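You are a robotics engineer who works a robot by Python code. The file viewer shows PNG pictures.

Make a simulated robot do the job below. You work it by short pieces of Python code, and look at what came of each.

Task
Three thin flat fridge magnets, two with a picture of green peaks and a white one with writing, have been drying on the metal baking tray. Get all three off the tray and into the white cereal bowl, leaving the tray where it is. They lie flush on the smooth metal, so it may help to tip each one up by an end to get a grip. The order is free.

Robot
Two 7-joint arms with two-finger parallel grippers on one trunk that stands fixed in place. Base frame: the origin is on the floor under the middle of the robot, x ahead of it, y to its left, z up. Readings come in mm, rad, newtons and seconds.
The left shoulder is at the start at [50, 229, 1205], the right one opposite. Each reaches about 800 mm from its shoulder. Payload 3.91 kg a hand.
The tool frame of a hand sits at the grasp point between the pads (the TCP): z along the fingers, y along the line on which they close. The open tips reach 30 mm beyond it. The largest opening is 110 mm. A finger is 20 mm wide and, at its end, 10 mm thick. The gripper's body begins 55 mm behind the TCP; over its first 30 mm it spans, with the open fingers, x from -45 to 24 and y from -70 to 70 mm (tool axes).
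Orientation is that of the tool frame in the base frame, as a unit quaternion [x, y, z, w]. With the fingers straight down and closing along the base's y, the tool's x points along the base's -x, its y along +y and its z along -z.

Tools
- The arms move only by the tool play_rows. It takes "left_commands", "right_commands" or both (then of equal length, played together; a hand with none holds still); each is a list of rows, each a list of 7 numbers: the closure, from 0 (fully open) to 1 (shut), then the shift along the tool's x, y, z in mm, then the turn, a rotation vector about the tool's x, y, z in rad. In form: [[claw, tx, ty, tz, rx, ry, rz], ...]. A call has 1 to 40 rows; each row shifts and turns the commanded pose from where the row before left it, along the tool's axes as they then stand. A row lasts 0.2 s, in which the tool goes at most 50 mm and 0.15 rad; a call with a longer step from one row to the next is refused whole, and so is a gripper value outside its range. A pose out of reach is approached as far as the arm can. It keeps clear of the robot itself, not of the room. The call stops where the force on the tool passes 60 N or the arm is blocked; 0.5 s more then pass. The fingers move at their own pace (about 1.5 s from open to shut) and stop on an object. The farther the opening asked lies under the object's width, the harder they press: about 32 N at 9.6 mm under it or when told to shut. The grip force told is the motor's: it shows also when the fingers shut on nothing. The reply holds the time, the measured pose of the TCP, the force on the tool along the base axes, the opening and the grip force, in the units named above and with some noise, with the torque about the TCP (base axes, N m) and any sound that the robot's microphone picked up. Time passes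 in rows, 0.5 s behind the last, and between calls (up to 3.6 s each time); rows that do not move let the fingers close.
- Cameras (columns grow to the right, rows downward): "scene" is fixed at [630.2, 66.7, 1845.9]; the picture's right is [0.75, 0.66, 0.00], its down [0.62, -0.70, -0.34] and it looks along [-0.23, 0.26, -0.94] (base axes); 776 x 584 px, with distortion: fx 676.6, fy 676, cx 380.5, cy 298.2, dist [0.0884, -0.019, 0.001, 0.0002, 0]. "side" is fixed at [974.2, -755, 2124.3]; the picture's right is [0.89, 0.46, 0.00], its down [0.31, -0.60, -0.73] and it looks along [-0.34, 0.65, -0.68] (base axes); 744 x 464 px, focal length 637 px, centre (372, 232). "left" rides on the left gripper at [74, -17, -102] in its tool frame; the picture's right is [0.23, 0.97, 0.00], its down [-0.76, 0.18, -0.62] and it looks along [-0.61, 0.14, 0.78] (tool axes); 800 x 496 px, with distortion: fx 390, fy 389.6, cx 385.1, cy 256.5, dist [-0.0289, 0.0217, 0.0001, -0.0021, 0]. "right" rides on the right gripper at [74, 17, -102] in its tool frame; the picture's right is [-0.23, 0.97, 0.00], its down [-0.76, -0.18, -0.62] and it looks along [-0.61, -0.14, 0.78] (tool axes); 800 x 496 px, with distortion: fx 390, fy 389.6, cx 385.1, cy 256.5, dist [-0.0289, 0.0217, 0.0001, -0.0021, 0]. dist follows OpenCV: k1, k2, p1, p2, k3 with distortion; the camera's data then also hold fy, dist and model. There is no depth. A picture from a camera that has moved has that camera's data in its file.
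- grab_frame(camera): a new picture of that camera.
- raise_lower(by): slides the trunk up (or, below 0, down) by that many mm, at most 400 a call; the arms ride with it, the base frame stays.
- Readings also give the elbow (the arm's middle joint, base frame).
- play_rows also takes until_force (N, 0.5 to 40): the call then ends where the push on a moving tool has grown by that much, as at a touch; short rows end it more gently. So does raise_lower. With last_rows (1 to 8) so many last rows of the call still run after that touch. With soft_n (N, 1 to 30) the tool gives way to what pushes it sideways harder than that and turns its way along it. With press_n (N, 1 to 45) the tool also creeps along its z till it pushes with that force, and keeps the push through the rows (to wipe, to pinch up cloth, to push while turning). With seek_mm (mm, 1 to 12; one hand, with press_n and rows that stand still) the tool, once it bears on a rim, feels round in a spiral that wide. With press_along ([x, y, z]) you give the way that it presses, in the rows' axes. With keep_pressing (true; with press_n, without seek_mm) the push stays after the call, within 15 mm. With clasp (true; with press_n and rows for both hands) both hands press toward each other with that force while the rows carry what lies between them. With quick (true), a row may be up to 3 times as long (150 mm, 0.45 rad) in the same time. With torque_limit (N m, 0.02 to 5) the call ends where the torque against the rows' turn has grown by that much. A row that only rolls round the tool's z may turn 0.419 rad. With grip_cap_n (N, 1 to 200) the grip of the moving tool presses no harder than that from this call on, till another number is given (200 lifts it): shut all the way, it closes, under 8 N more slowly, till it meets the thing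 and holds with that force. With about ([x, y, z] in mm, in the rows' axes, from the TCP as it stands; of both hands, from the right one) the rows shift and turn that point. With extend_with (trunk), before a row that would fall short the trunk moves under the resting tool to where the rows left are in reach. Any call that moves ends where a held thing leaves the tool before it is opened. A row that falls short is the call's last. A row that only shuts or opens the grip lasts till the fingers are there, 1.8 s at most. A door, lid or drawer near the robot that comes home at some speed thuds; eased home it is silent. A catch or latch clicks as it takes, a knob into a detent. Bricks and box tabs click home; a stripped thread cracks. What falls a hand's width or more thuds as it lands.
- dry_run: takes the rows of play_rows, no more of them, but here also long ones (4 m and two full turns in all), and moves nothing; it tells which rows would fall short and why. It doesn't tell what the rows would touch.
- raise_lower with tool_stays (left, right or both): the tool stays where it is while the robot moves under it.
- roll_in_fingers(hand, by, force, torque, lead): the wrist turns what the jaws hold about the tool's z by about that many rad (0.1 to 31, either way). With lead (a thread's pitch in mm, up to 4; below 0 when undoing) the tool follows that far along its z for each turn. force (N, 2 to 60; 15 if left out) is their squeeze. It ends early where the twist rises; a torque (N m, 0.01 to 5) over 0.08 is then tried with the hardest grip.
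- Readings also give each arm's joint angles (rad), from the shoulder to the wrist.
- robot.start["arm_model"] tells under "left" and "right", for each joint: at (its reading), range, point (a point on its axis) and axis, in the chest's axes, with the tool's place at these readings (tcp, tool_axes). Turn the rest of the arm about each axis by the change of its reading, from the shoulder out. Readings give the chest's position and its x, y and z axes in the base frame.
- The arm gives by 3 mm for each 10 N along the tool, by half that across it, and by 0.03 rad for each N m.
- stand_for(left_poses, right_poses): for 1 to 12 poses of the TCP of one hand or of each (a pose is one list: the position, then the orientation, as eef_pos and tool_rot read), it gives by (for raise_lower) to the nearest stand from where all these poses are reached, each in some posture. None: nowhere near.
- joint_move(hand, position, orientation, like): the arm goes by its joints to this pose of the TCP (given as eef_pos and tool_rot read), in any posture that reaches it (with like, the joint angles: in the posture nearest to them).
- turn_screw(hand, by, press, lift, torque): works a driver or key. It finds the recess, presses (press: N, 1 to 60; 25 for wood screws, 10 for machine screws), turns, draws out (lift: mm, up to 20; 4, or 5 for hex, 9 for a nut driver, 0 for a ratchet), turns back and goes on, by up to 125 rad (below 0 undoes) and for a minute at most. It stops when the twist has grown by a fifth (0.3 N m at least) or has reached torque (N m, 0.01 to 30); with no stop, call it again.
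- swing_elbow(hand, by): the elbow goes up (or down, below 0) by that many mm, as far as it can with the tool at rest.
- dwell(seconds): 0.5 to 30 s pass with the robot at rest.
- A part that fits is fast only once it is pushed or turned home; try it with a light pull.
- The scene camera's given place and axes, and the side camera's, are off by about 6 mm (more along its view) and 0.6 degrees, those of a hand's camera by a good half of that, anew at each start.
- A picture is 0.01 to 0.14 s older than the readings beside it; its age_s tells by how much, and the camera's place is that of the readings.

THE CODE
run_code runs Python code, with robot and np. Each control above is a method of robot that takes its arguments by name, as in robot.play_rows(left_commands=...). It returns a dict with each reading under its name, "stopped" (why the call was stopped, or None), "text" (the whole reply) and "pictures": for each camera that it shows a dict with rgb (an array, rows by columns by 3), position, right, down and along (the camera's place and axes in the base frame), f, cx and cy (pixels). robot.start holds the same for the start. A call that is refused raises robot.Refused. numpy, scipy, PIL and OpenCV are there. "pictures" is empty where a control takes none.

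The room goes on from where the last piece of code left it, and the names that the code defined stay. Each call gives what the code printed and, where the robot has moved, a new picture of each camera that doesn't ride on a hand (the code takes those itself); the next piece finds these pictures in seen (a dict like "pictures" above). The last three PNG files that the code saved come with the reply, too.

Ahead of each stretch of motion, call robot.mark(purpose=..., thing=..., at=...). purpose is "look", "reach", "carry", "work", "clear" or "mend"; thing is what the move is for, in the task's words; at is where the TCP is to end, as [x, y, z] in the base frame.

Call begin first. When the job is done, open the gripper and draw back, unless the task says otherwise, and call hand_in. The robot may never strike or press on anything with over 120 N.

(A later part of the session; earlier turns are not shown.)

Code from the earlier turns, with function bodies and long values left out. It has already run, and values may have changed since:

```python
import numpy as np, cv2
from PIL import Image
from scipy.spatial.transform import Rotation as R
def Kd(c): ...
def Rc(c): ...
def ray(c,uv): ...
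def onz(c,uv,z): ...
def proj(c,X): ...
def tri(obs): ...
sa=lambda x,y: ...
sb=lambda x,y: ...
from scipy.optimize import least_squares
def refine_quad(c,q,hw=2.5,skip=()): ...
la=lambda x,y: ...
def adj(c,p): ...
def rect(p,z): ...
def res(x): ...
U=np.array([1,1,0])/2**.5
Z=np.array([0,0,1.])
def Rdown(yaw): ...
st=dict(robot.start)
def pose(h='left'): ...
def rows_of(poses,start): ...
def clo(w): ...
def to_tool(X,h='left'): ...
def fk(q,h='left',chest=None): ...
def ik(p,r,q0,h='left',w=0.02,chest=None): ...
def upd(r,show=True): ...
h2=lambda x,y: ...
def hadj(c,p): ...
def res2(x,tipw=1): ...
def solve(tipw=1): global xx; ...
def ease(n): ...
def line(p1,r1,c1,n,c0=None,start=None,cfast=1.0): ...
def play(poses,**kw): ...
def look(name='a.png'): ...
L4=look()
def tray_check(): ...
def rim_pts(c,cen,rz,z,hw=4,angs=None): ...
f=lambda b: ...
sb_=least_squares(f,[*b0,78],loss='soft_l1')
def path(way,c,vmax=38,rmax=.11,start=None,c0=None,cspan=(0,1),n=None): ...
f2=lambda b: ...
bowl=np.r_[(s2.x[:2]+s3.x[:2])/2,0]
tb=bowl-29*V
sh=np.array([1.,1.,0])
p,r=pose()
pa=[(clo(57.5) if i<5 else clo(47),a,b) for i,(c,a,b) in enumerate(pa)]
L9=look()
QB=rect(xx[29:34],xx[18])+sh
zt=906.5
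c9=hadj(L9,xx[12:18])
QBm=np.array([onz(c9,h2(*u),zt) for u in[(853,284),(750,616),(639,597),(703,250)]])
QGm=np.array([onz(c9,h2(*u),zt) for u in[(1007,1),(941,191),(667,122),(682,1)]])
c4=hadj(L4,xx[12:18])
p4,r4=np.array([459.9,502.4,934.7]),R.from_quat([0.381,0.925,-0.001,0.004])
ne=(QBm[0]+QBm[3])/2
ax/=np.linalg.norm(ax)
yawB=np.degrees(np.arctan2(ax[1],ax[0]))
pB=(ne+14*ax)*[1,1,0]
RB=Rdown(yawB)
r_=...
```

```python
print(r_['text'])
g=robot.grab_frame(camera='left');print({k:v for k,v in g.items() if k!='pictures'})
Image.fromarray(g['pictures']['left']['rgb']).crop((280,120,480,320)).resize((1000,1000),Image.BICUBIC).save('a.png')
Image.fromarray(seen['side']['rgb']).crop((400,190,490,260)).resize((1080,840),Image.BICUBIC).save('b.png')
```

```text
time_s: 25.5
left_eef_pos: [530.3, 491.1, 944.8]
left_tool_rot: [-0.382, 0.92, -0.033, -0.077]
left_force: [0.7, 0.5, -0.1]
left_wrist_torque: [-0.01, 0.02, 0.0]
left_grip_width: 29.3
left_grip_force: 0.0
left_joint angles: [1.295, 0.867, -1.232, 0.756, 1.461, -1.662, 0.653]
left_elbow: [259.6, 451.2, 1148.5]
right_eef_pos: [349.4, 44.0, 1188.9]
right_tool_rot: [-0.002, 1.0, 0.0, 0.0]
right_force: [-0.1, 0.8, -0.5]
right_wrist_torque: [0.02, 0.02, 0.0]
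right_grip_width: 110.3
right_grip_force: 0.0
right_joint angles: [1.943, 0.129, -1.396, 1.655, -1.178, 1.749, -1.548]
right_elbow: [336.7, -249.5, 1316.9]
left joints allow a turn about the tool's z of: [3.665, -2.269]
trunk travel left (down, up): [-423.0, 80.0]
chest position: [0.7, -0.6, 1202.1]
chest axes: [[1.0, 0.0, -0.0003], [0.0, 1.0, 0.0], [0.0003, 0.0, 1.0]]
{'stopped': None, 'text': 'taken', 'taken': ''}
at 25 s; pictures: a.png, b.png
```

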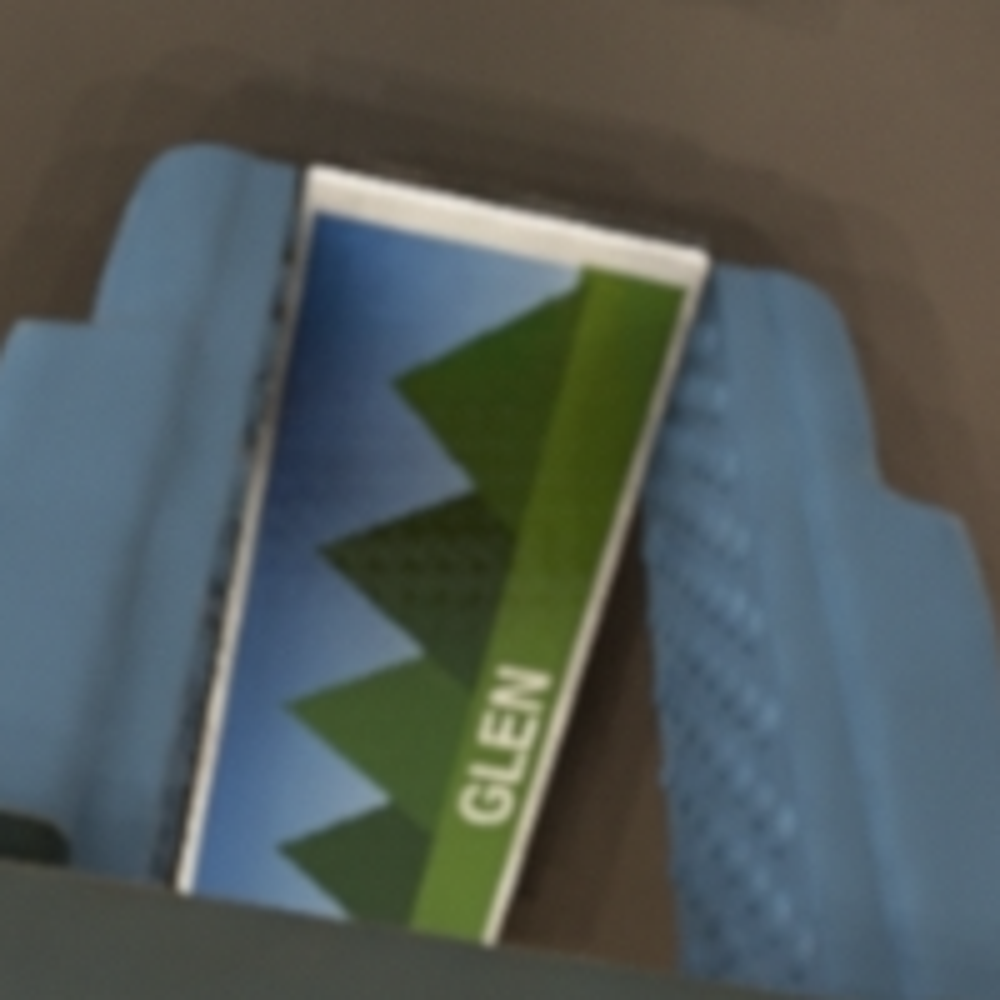

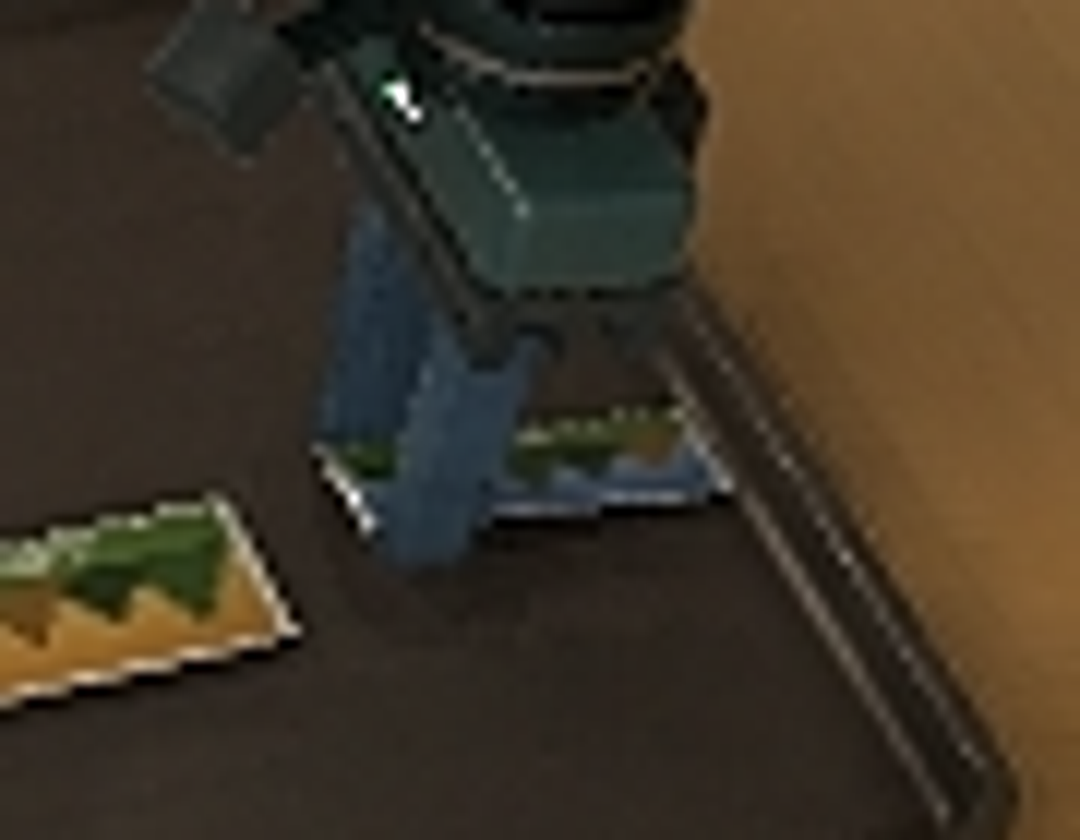

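```python
r_=upd(robot.play_rows(left_commands=[[1,0,0,0,0,0,0]]*2))
L12=look()
```

```text
t 25.9 stop None pos [530.3, 491.1, 944.9] rot [-0.382, 0.92, -0.032, -0.076] F [-0.9, -0.8, -0.4] T [-0.01, 0.0, 0.02] w 29.3 gf 0.0
at 26 s; pictures: scene, side, a.png
```

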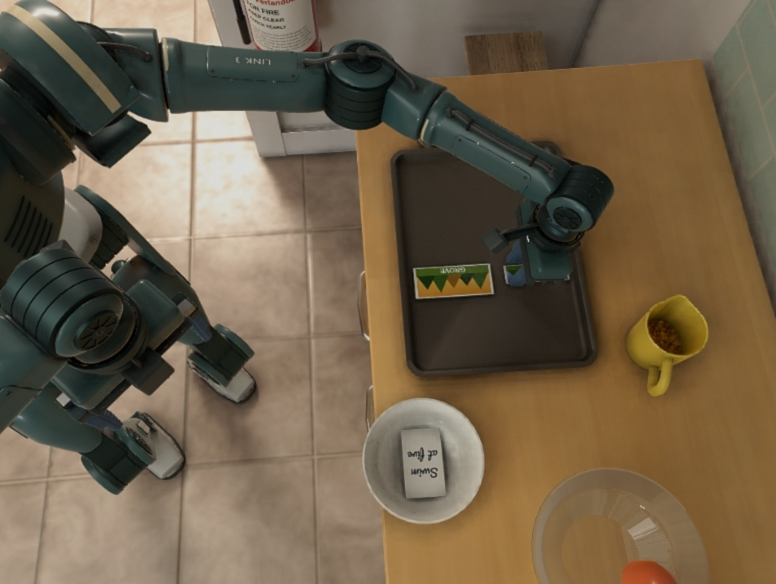

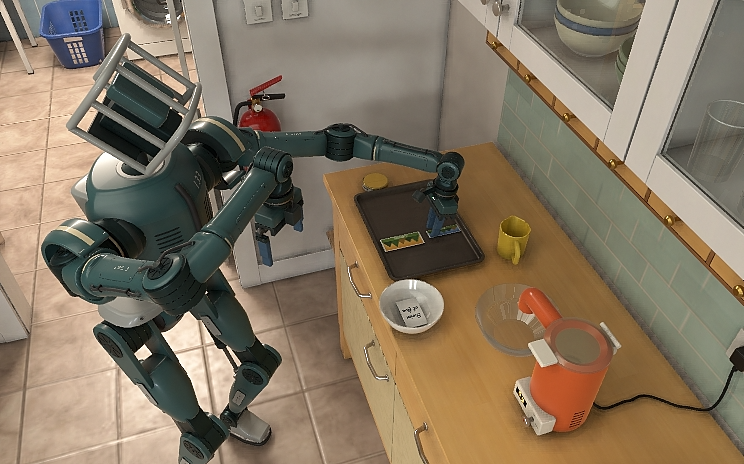

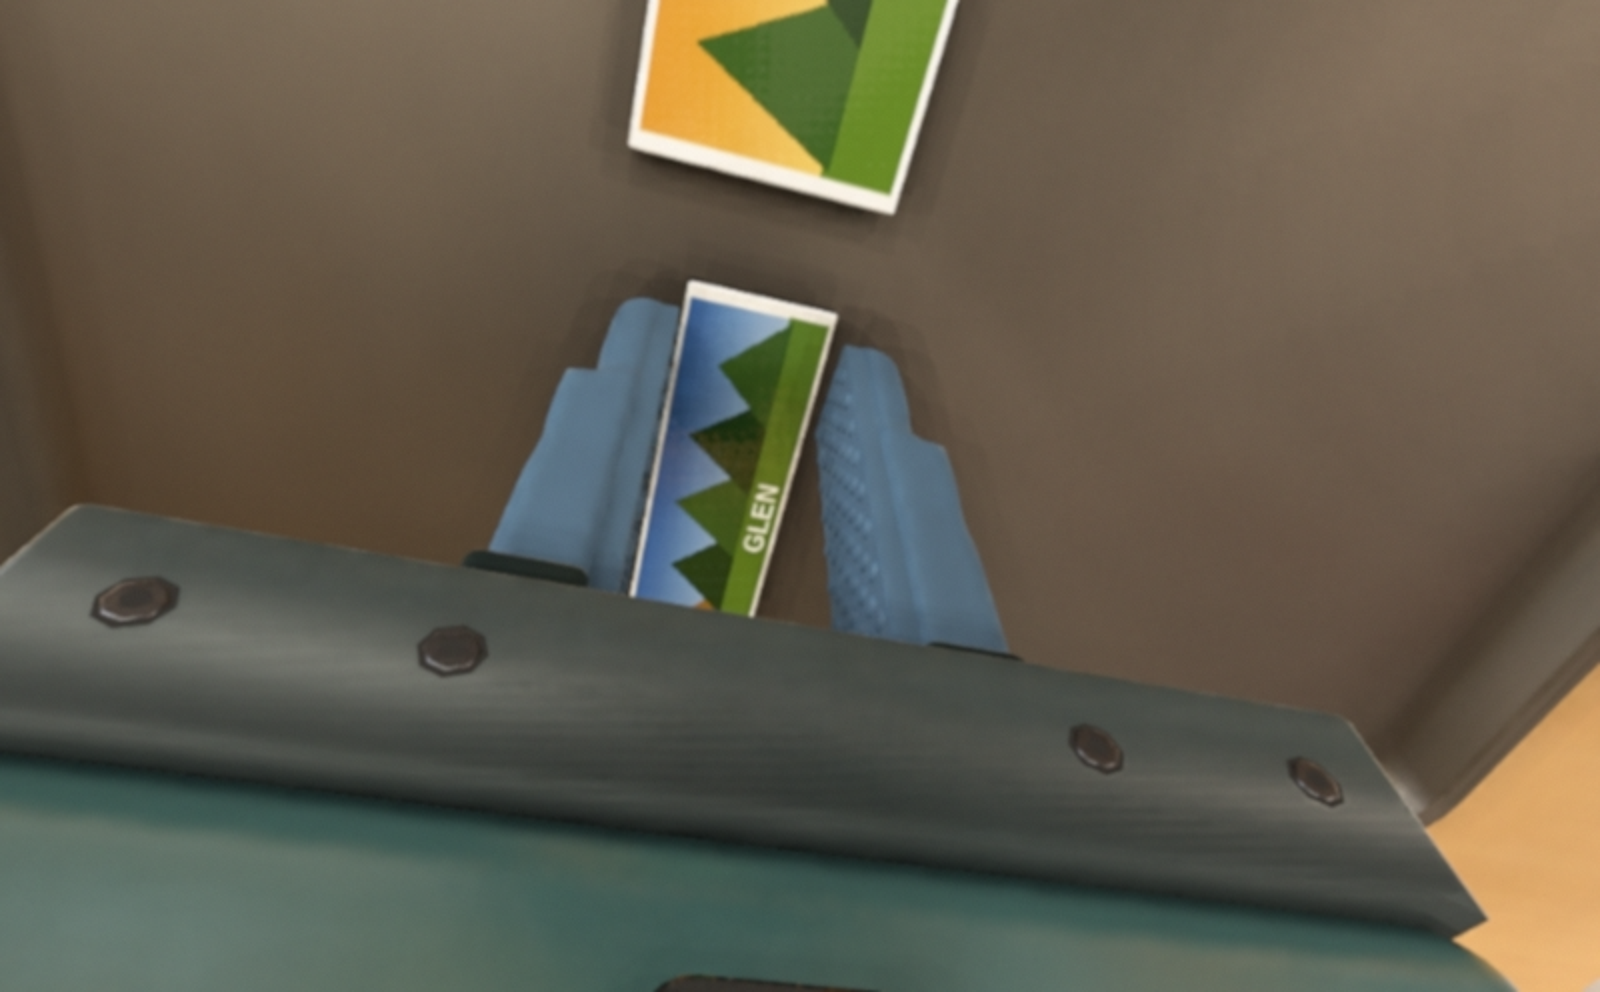

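```python
robot.mark(purpose='mend',thing='narrow magnet with green peaks: grip it anew',at=list(map(float,pB+Z*934)))
r_=upd(robot.play_rows(left_commands=[[clo(44),0,0,0,0,0,0]]))
print(r_['text'])
L13=look()
```

```text
t 27.2 stop None pos [530.3, 491.2, 945.0] rot [-0.383, 0.92, -0.031, -0.076] F [-0.2, -0.6, -0.4] T [-0.01, 0.03, 0.01] w 44.6 gf 0.1
time_s: 27.2
left_eef_pos: [530.3, 491.2, 945.0]
left_tool_rot: [-0.383, 0.92, -0.031, -0.076]
left_force: [-0.2, -0.6, -0.4]
left_mean force: [-0.23, 0.1, -0.16]
left_wrist_torque: [-0.01, 0.03, 0.01]
left_grip_width: 44.6
left_grip_force: 0.1
left_joint angles: [1.295, 0.867, -1.232, 0.757, 1.459, -1.66, 0.654]
left_elbow: [259.6, 451.2, 1148.5]
right_eef_pos: [349.2, 44.0, 1189.0]
right_tool_rot: [-0.002, 1.0, 0.0, 0.0]
right_force: [-1.0, 0.6, 0.9]
right_mean force: [-0.28, -0.03, -0.15]
right_wrist_torque: [0.01, 0.0, -0.01]
right_grip_width: 110.3
right_grip_force: 0.1
right_joint angles: [1.943, 0.129, -1.396, 1.655, -1.178, 1.749, -1.548]
right_elbow: [336.7, -249.5, 1316.9]
left joints allow a turn about the tool's z of: [3.665, -2.269]
trunk travel left (down, up): [-423.0, 80.0]
chest position: [0.4, -0.6, 1202.2]
chest axes: [[1.0, 0.0, 0.0], [0.0, 1.0, 0.0], [0.0, 0.0, 1.0]]
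at 27 s; pictures: scene, side, a.png
```

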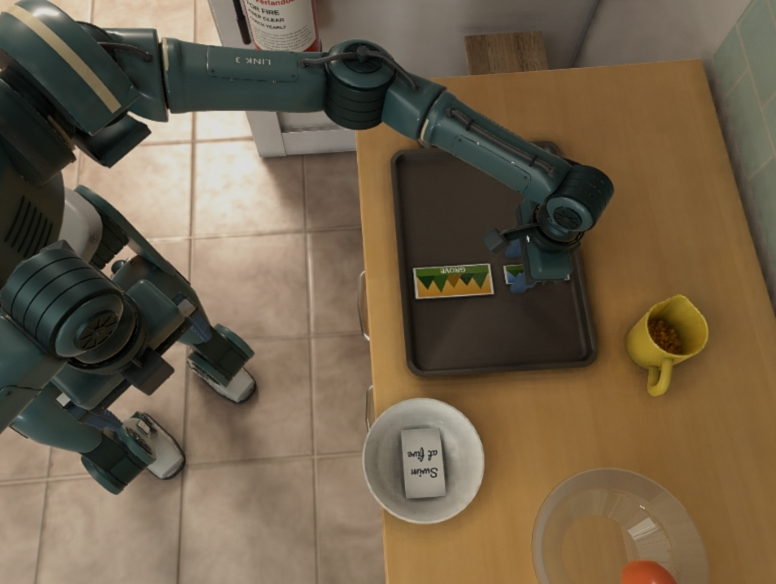

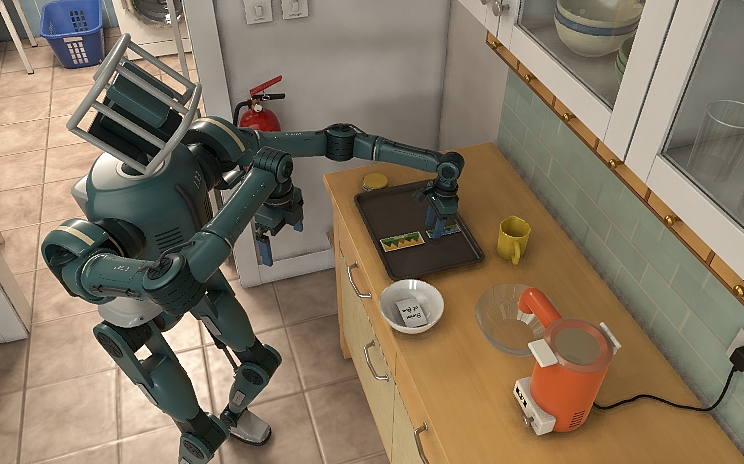

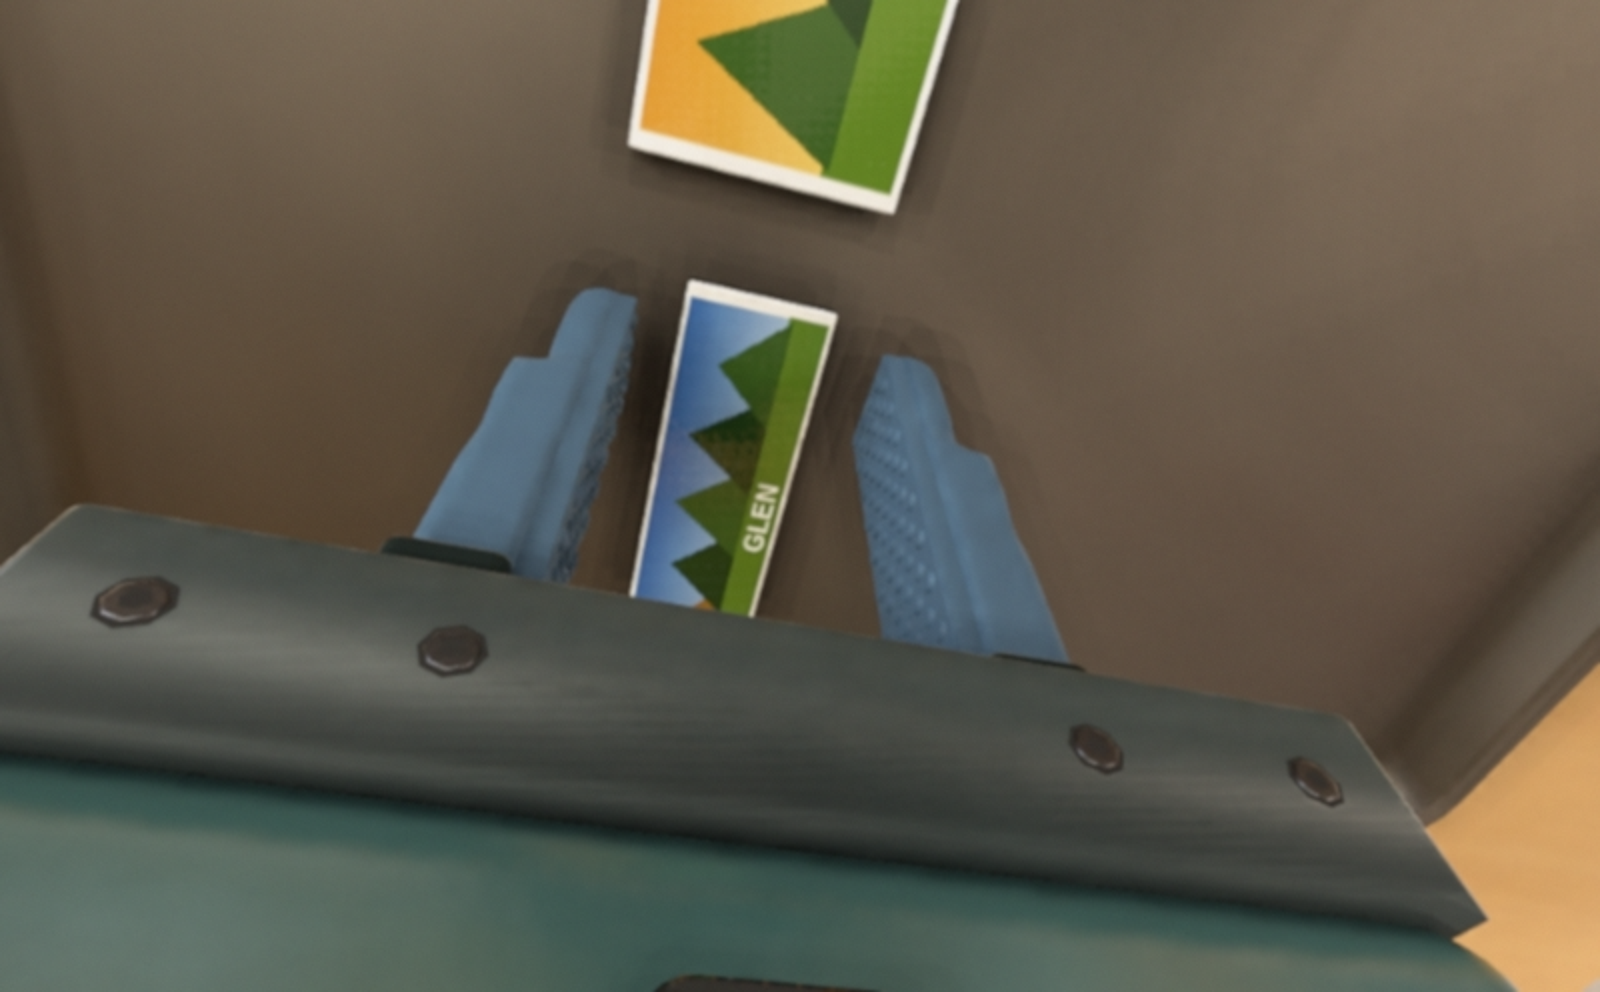

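```python
c13=hadj(L13,xx[12:18]);zt=906.0
QBm=np.array([onz(c13,h2(*u),zt) for u in[(837,314),(753,616),(631,596),(688,280)]]);print(QBm.round(1),np.linalg.norm(QBm[0]-QBm[3]))
ne=(QBm[0]+QBm[3])/2;ax=((QBm[1]-QBm[0])/np.linalg.norm(QBm[1]-QBm[0])+(QBm[2]-QBm[3])/np.linalg.norm(QBm[2]-QBm[3]));ax/=np.linalg.norm(ax);yawB=np.degrees(np.arctan2(ax[1],ax[0]));print(yawB)
pB=(ne+16*ax)*[1,1,0];RB=Rdown(yawB);print(pB)
play(line(pB+Z*938,RB,clo(44),3))
r_=play([(clo(44),pB+Z*z,RB) for z in (936.5,935,933.5,932,930.5)],until_force=2.5)
L14=look('b.png')
if r_['stopped'] and st['left_eef_pos'][2]<935.3:
    r_=upd(robot.play_rows(left_commands=[[clo(44),0,0,0.6,0,0,0],[1,0,0,0,0,0,0],[1,0,0,0,0,0,0],[1,0,0,0,0,0,0]]))
L15=look()
```

```text
[[506.4 489.5 906. ]
 [559.2 542.1 906. ]
 [580.  521.5 906. ]
 [527.3 468.7 906. ]] 29.45862625884014
44.98405451947476
[528.1614826  490.38868612   0.        ]
t 28.2 stop None pos [527.8, 490.4, 939.6] rot [-0.38, 0.925, -0.001, -0.001] F [0.2, -0.5, 0.6] T [0.04, 0.03, 0.02] w 44.6 gf 0.1
t 29.7 stop stopped in row 5 (left hand): the force on the tool changed by as much as was asked; the commanded pose now lies on the row's line, as far along as the tool got pos [528.5, 489.8, 934.1] rot [-0.384, 0.923, 0.0, -0.002] F [-0.7, -0.3, 0.2] T [-0.01, -0.04, 0.02] w 44.1 gf 0.1
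t 31.0 stop None pos [528.6, 489.4, 934.0] rot [-0.384, 0.923, -0.001, 0.0] F [-0.7, -0.5, 1.6] T [0.03, -0.04, 0.04] w 28.6 gf 31.7
at 31 s; pictures: scene, side, b.png, a.png
```

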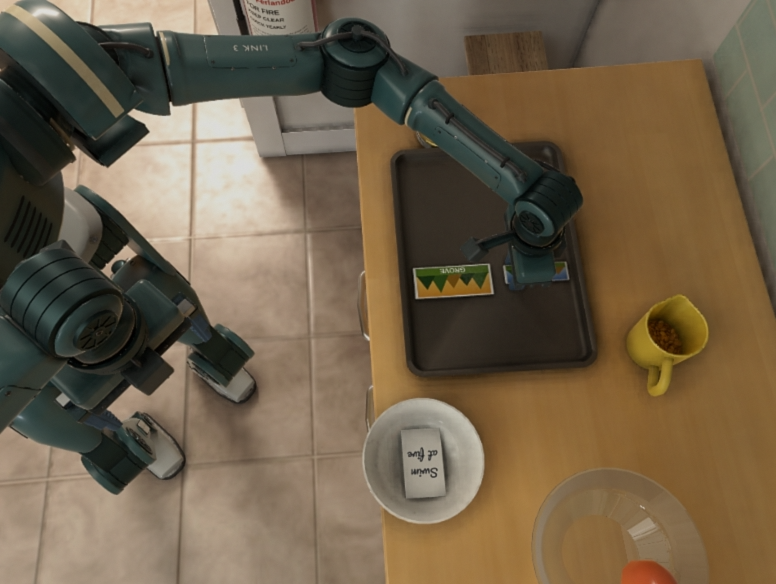

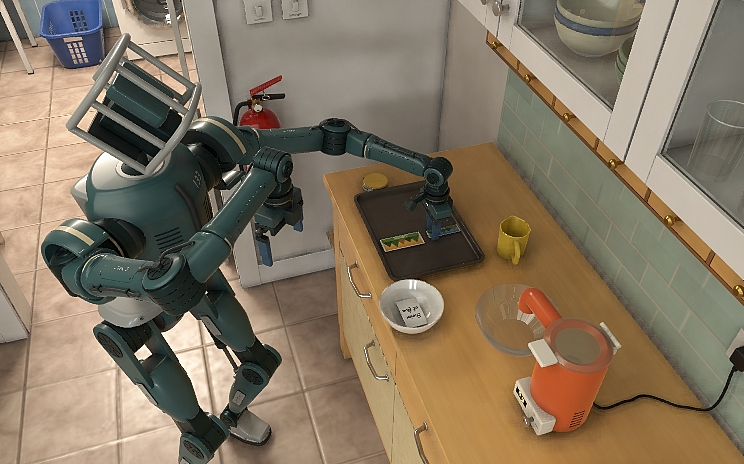

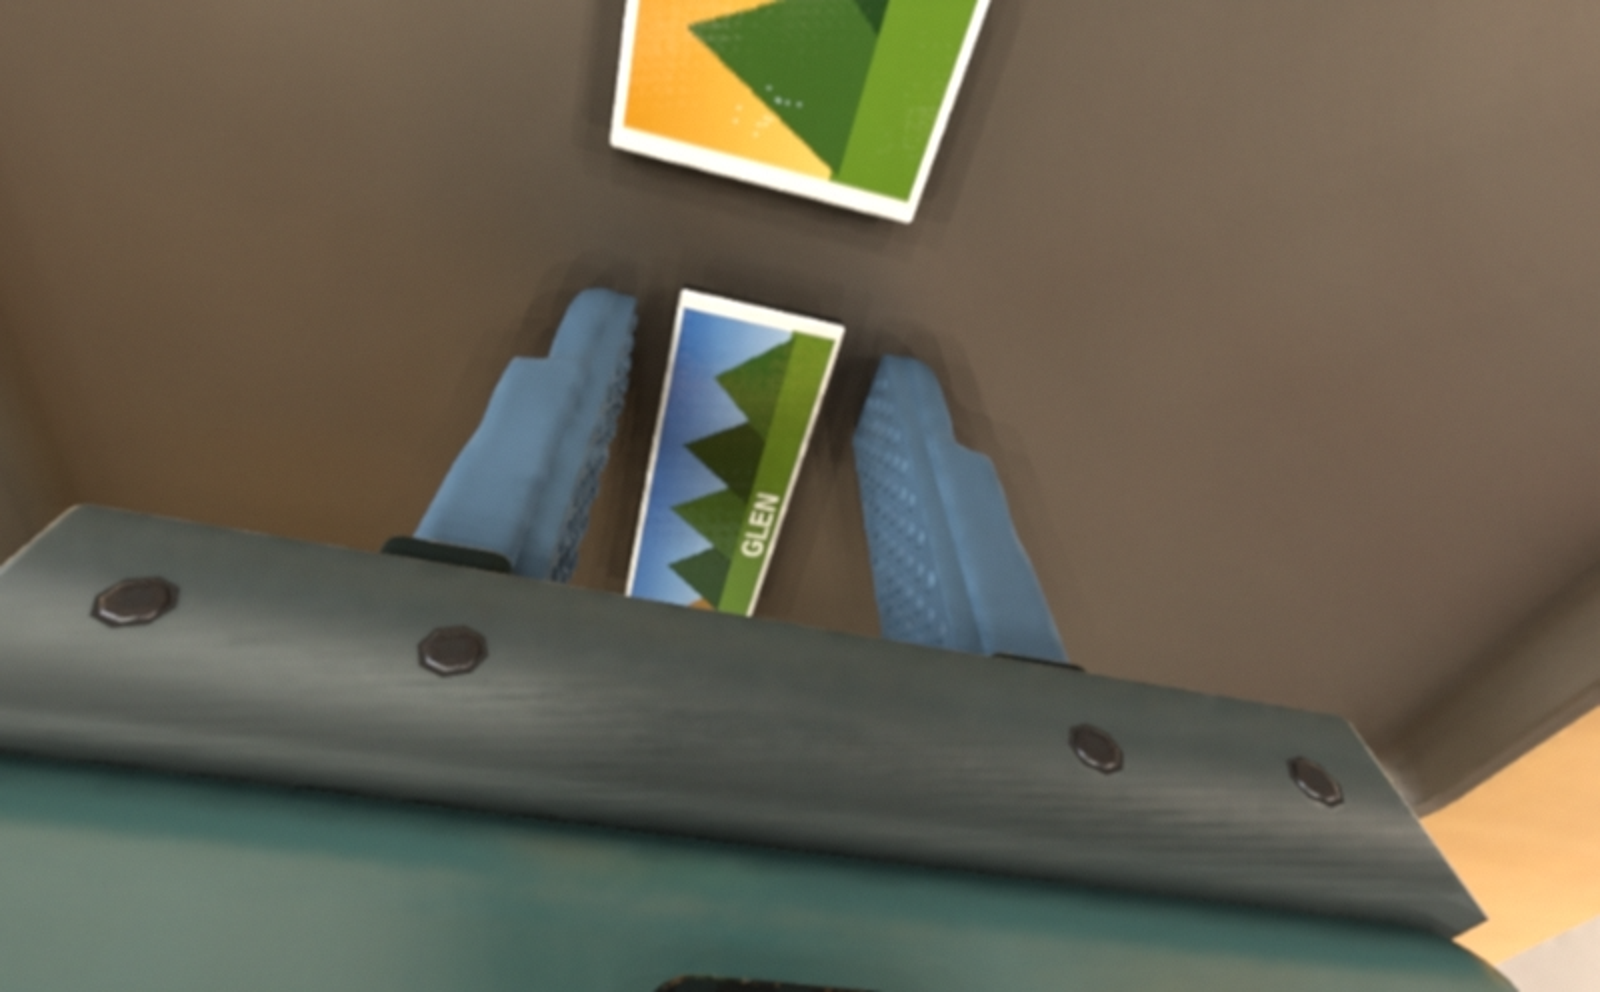

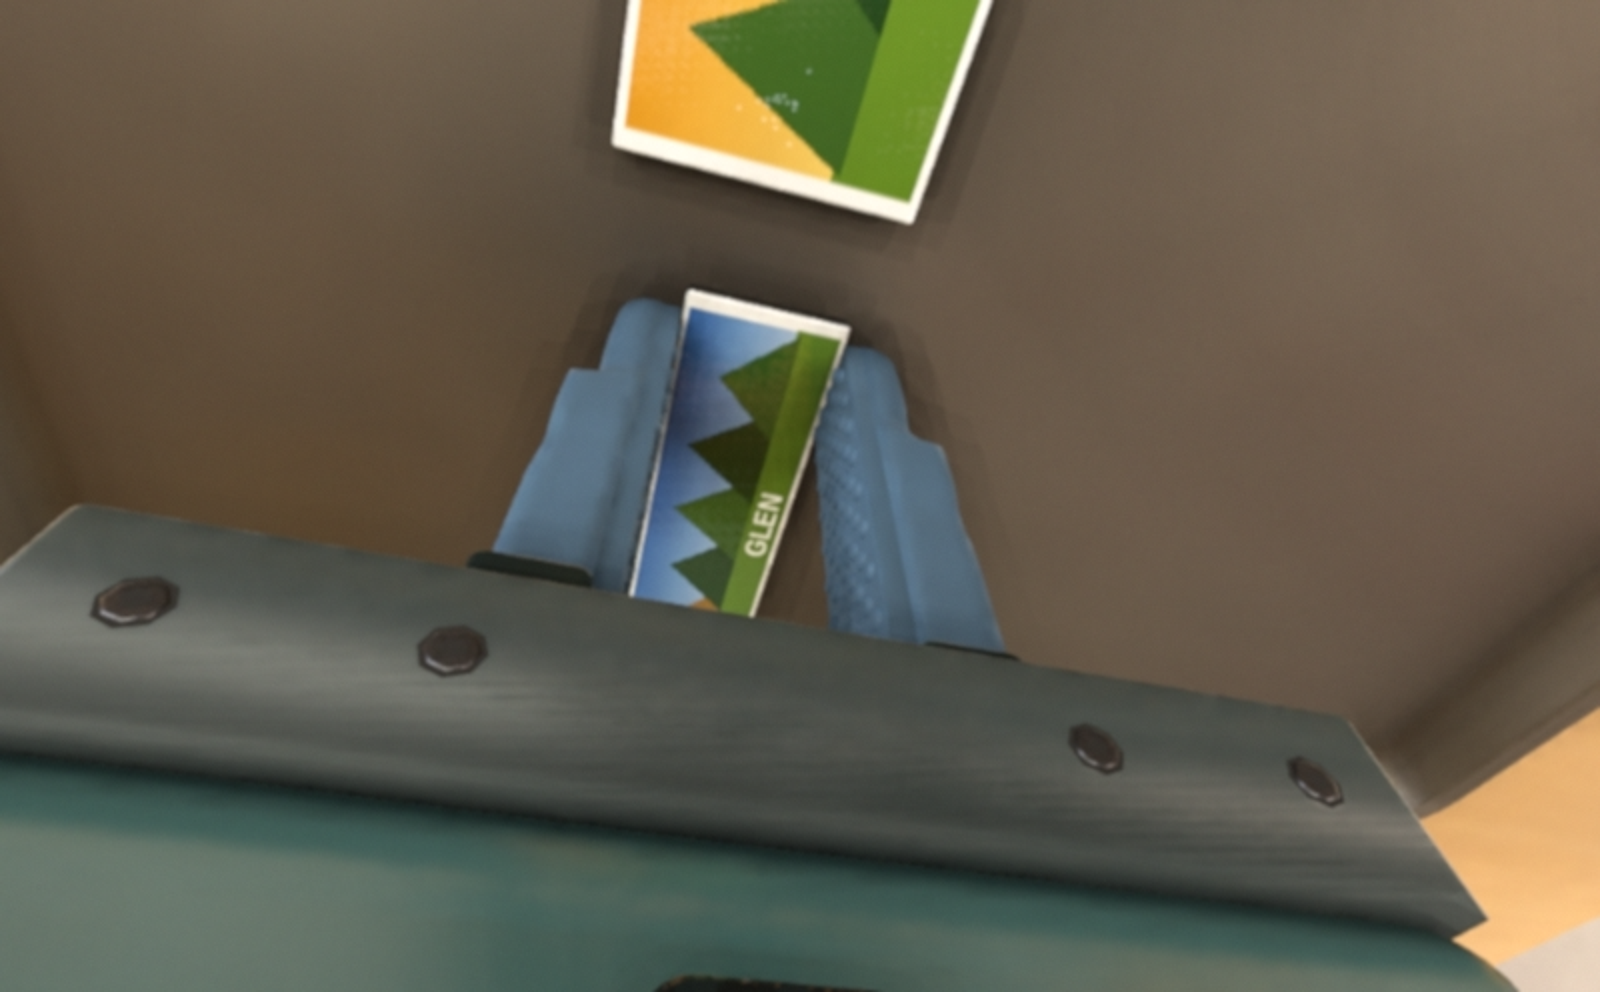

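```python
robot.mark(purpose='work',thing='narrow magnet with green peaks: tip it up by an end',at=list(map(float,pB+Z*946+U*6)))
r_=upd(robot.play_rows(left_commands=[[1,0,0,0,0,a,0] for a in (.02,.03,.04,.045,.035)],about=[-79.5,0,30]))
L16=look('b.png')
if st['left_grip_force']>25 and 26<st['left_grip_width']<31:
    bowl=bowl+np.array([1,0,0]);Rb=Rdown(45);tb=bowl-32*U;p,r=pose();p2=p*[1,1,0]
    pa=path([(p+Z*35-U*4,r),(p2+(tb-p2)*.3+Z*1008,Rb),(p2+(tb-p2)*.8+Z*1020,Rb),(tb+Z*1003,Rb)],1)
    for c,a,b in pa:print(a.round(0),(a+b.apply([-80,0,30])).round(0))
    d=robot.dry_run(left_commands=rows_of(pa+[(1,tb+Z*945,Rb)],pose()))['text'];print(d)
    if 'every row' in d:
        robot.mark(purpose='carry',thing='narrow magnet with green peaks, to the white cereal bowl',at=list(map(float,tb+Z*954)))
        play(pa);L17=look()
```

```text
t 32.3 stop None pos [532.4, 493.8, 946.5] rot [-0.384, 0.919, -0.033, -0.079] F [-0.7, -0.4, -0.7] T [0.02, -0.01, 0.07] w 28.6 gf 32.0
[532. 494. 954.] [583. 546. 911.]
[530. 492. 975.] [582. 545. 932.]
[531. 481. 991.] [584. 534. 949.]
[ 537.  448. 1000.] [592. 503. 964.]
[ 544.  409. 1006.] [600. 466. 975.]
[ 549.  377. 1010.] [605. 433. 980.]
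[ 553.  345. 1013.] [610. 401. 983.]
[ 558.  313. 1016.] [614. 369. 986.]
[ 562.  280. 1018.] [619. 337. 988.]
[ 567.  248. 1020.] [623. 305. 990.]
[ 571.  217. 1019.] [627. 274. 989.]
[ 575.  186. 1012.] [632. 243. 982.]
[ 578.  167. 1005.] [634. 224. 975.]
[ 579.  161. 1003.] [635. 218. 973.]
every row is in reach
t 35.7 stop None pos [577.9, 161.9, 1002.4] rot [-0.382, 0.924, -0.001, 0.002] F [0.3, -0.5, -0.4] T [0.05, 0.0, 0.01] w 28.6 gf 32.5
at 36 s; pictures: scene, side, b.png, a.png
```

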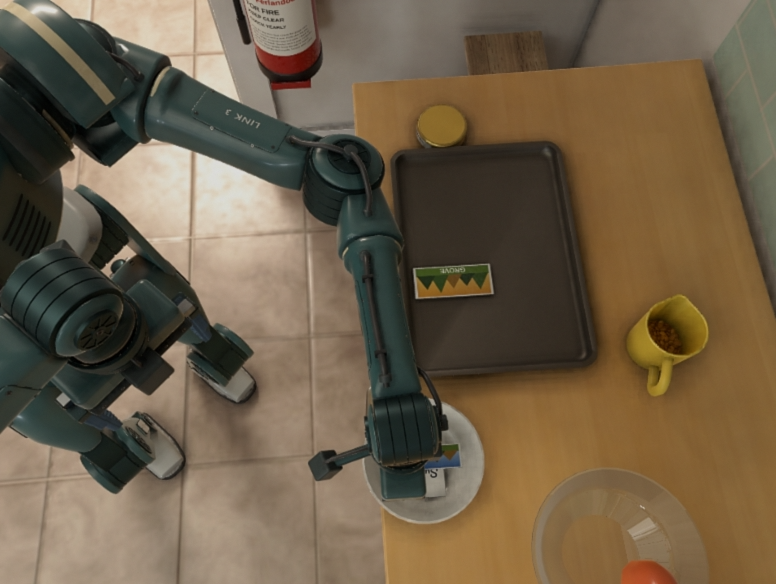

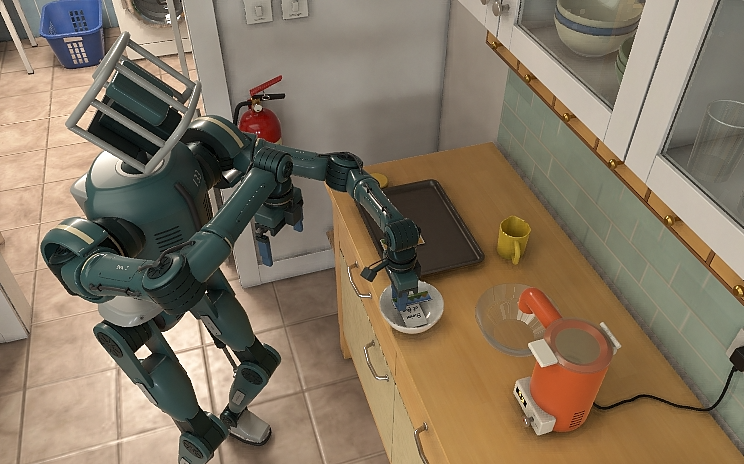

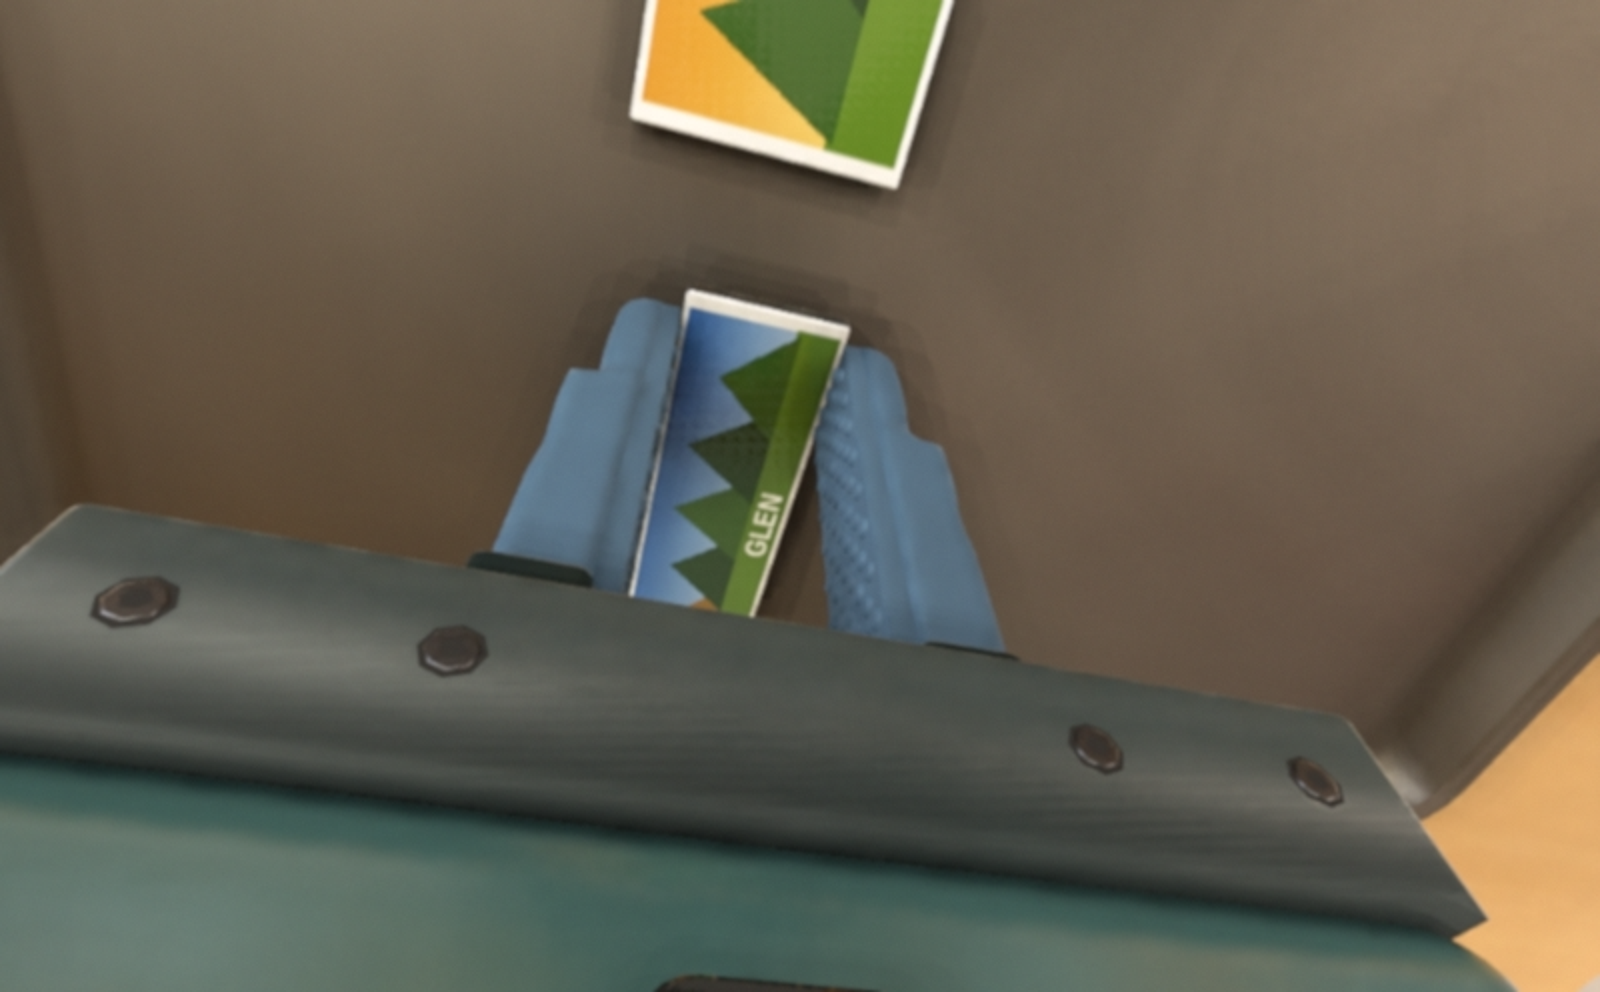

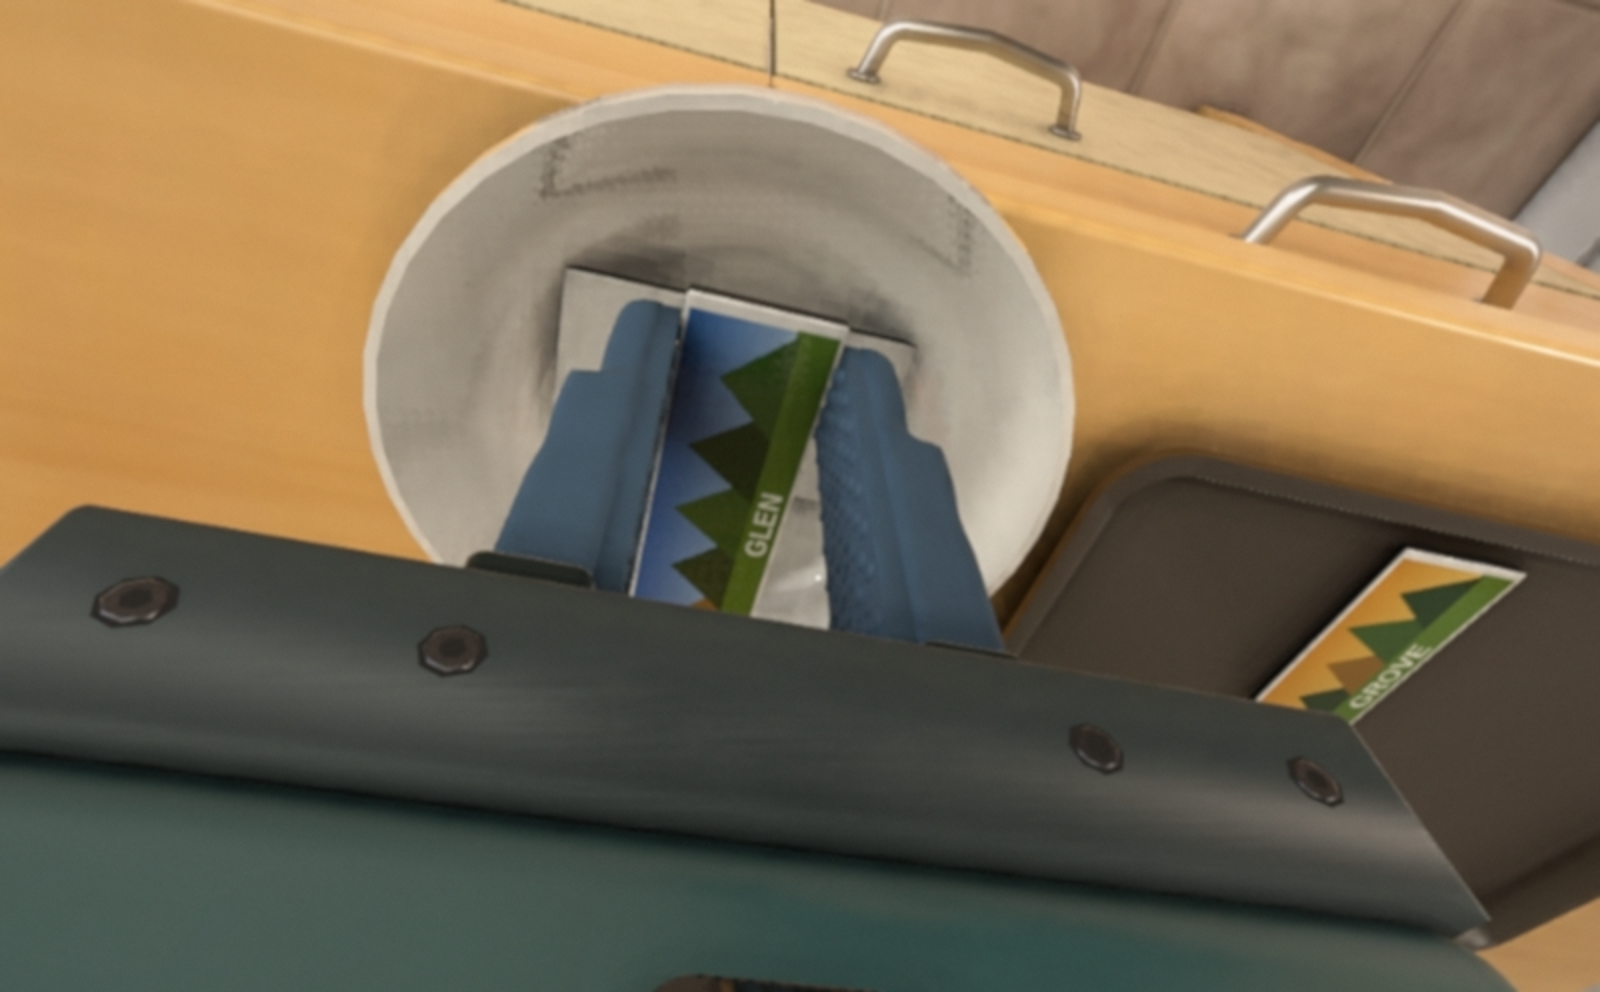

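```python
c17=hadj(L17,xx[12:18])
rp=[h2(*u) for u in[(440,565),(385,485),(363,390),(385,270),(480,165),(700,85),(850,110),(990,200),(1060,330),(1070,450),(1035,545)]]
s3=least_squares(lambda b:[np.linalg.norm(onz(c17,u,b[2])[:2]-b[:2])-78.1 for u in rp],sb_.x[:3]);print(s3.x.round(1),bowl)
if np.linalg.norm(s3.x[:2]-bowl[:2])<6: bowl=np.r_[(s3.x[:2]+bowl[:2])/2,0]
tb=bowl-32*U
play(line(tb+Z*964,Rb,1,3))
r_=play([(1,tb+Z*z,Rb) for z in np.arange(961,940,-2.5)],until_force=1.8)
L18=look()
```

```text
[598.  184.9 961.4] [601.20133462 183.92497889   0.        ]
t 36.7 stop None pos [574.7, 159.5, 963.6] rot [-0.381, 0.924, 0.003, 0.0] F [0.0, 0.9, -1.3] T [0.02, 0.01, 0.0] w 28.6 gf 32.2
t 38.1 stop stopped in row 5 (left hand): the force on the tool changed by as much as was asked; the commanded pose now lies on the row's line, as far along as the tool got pos [579.4, 163.7, 957.1] rot [-0.381, 0.925, -0.002, -0.002] F [-0.8, 0.4, 0.5] T [0.06, -0.08, 0.0] w 28.6 gf 31.9
at 38 s; pictures: scene, side, a.png
```

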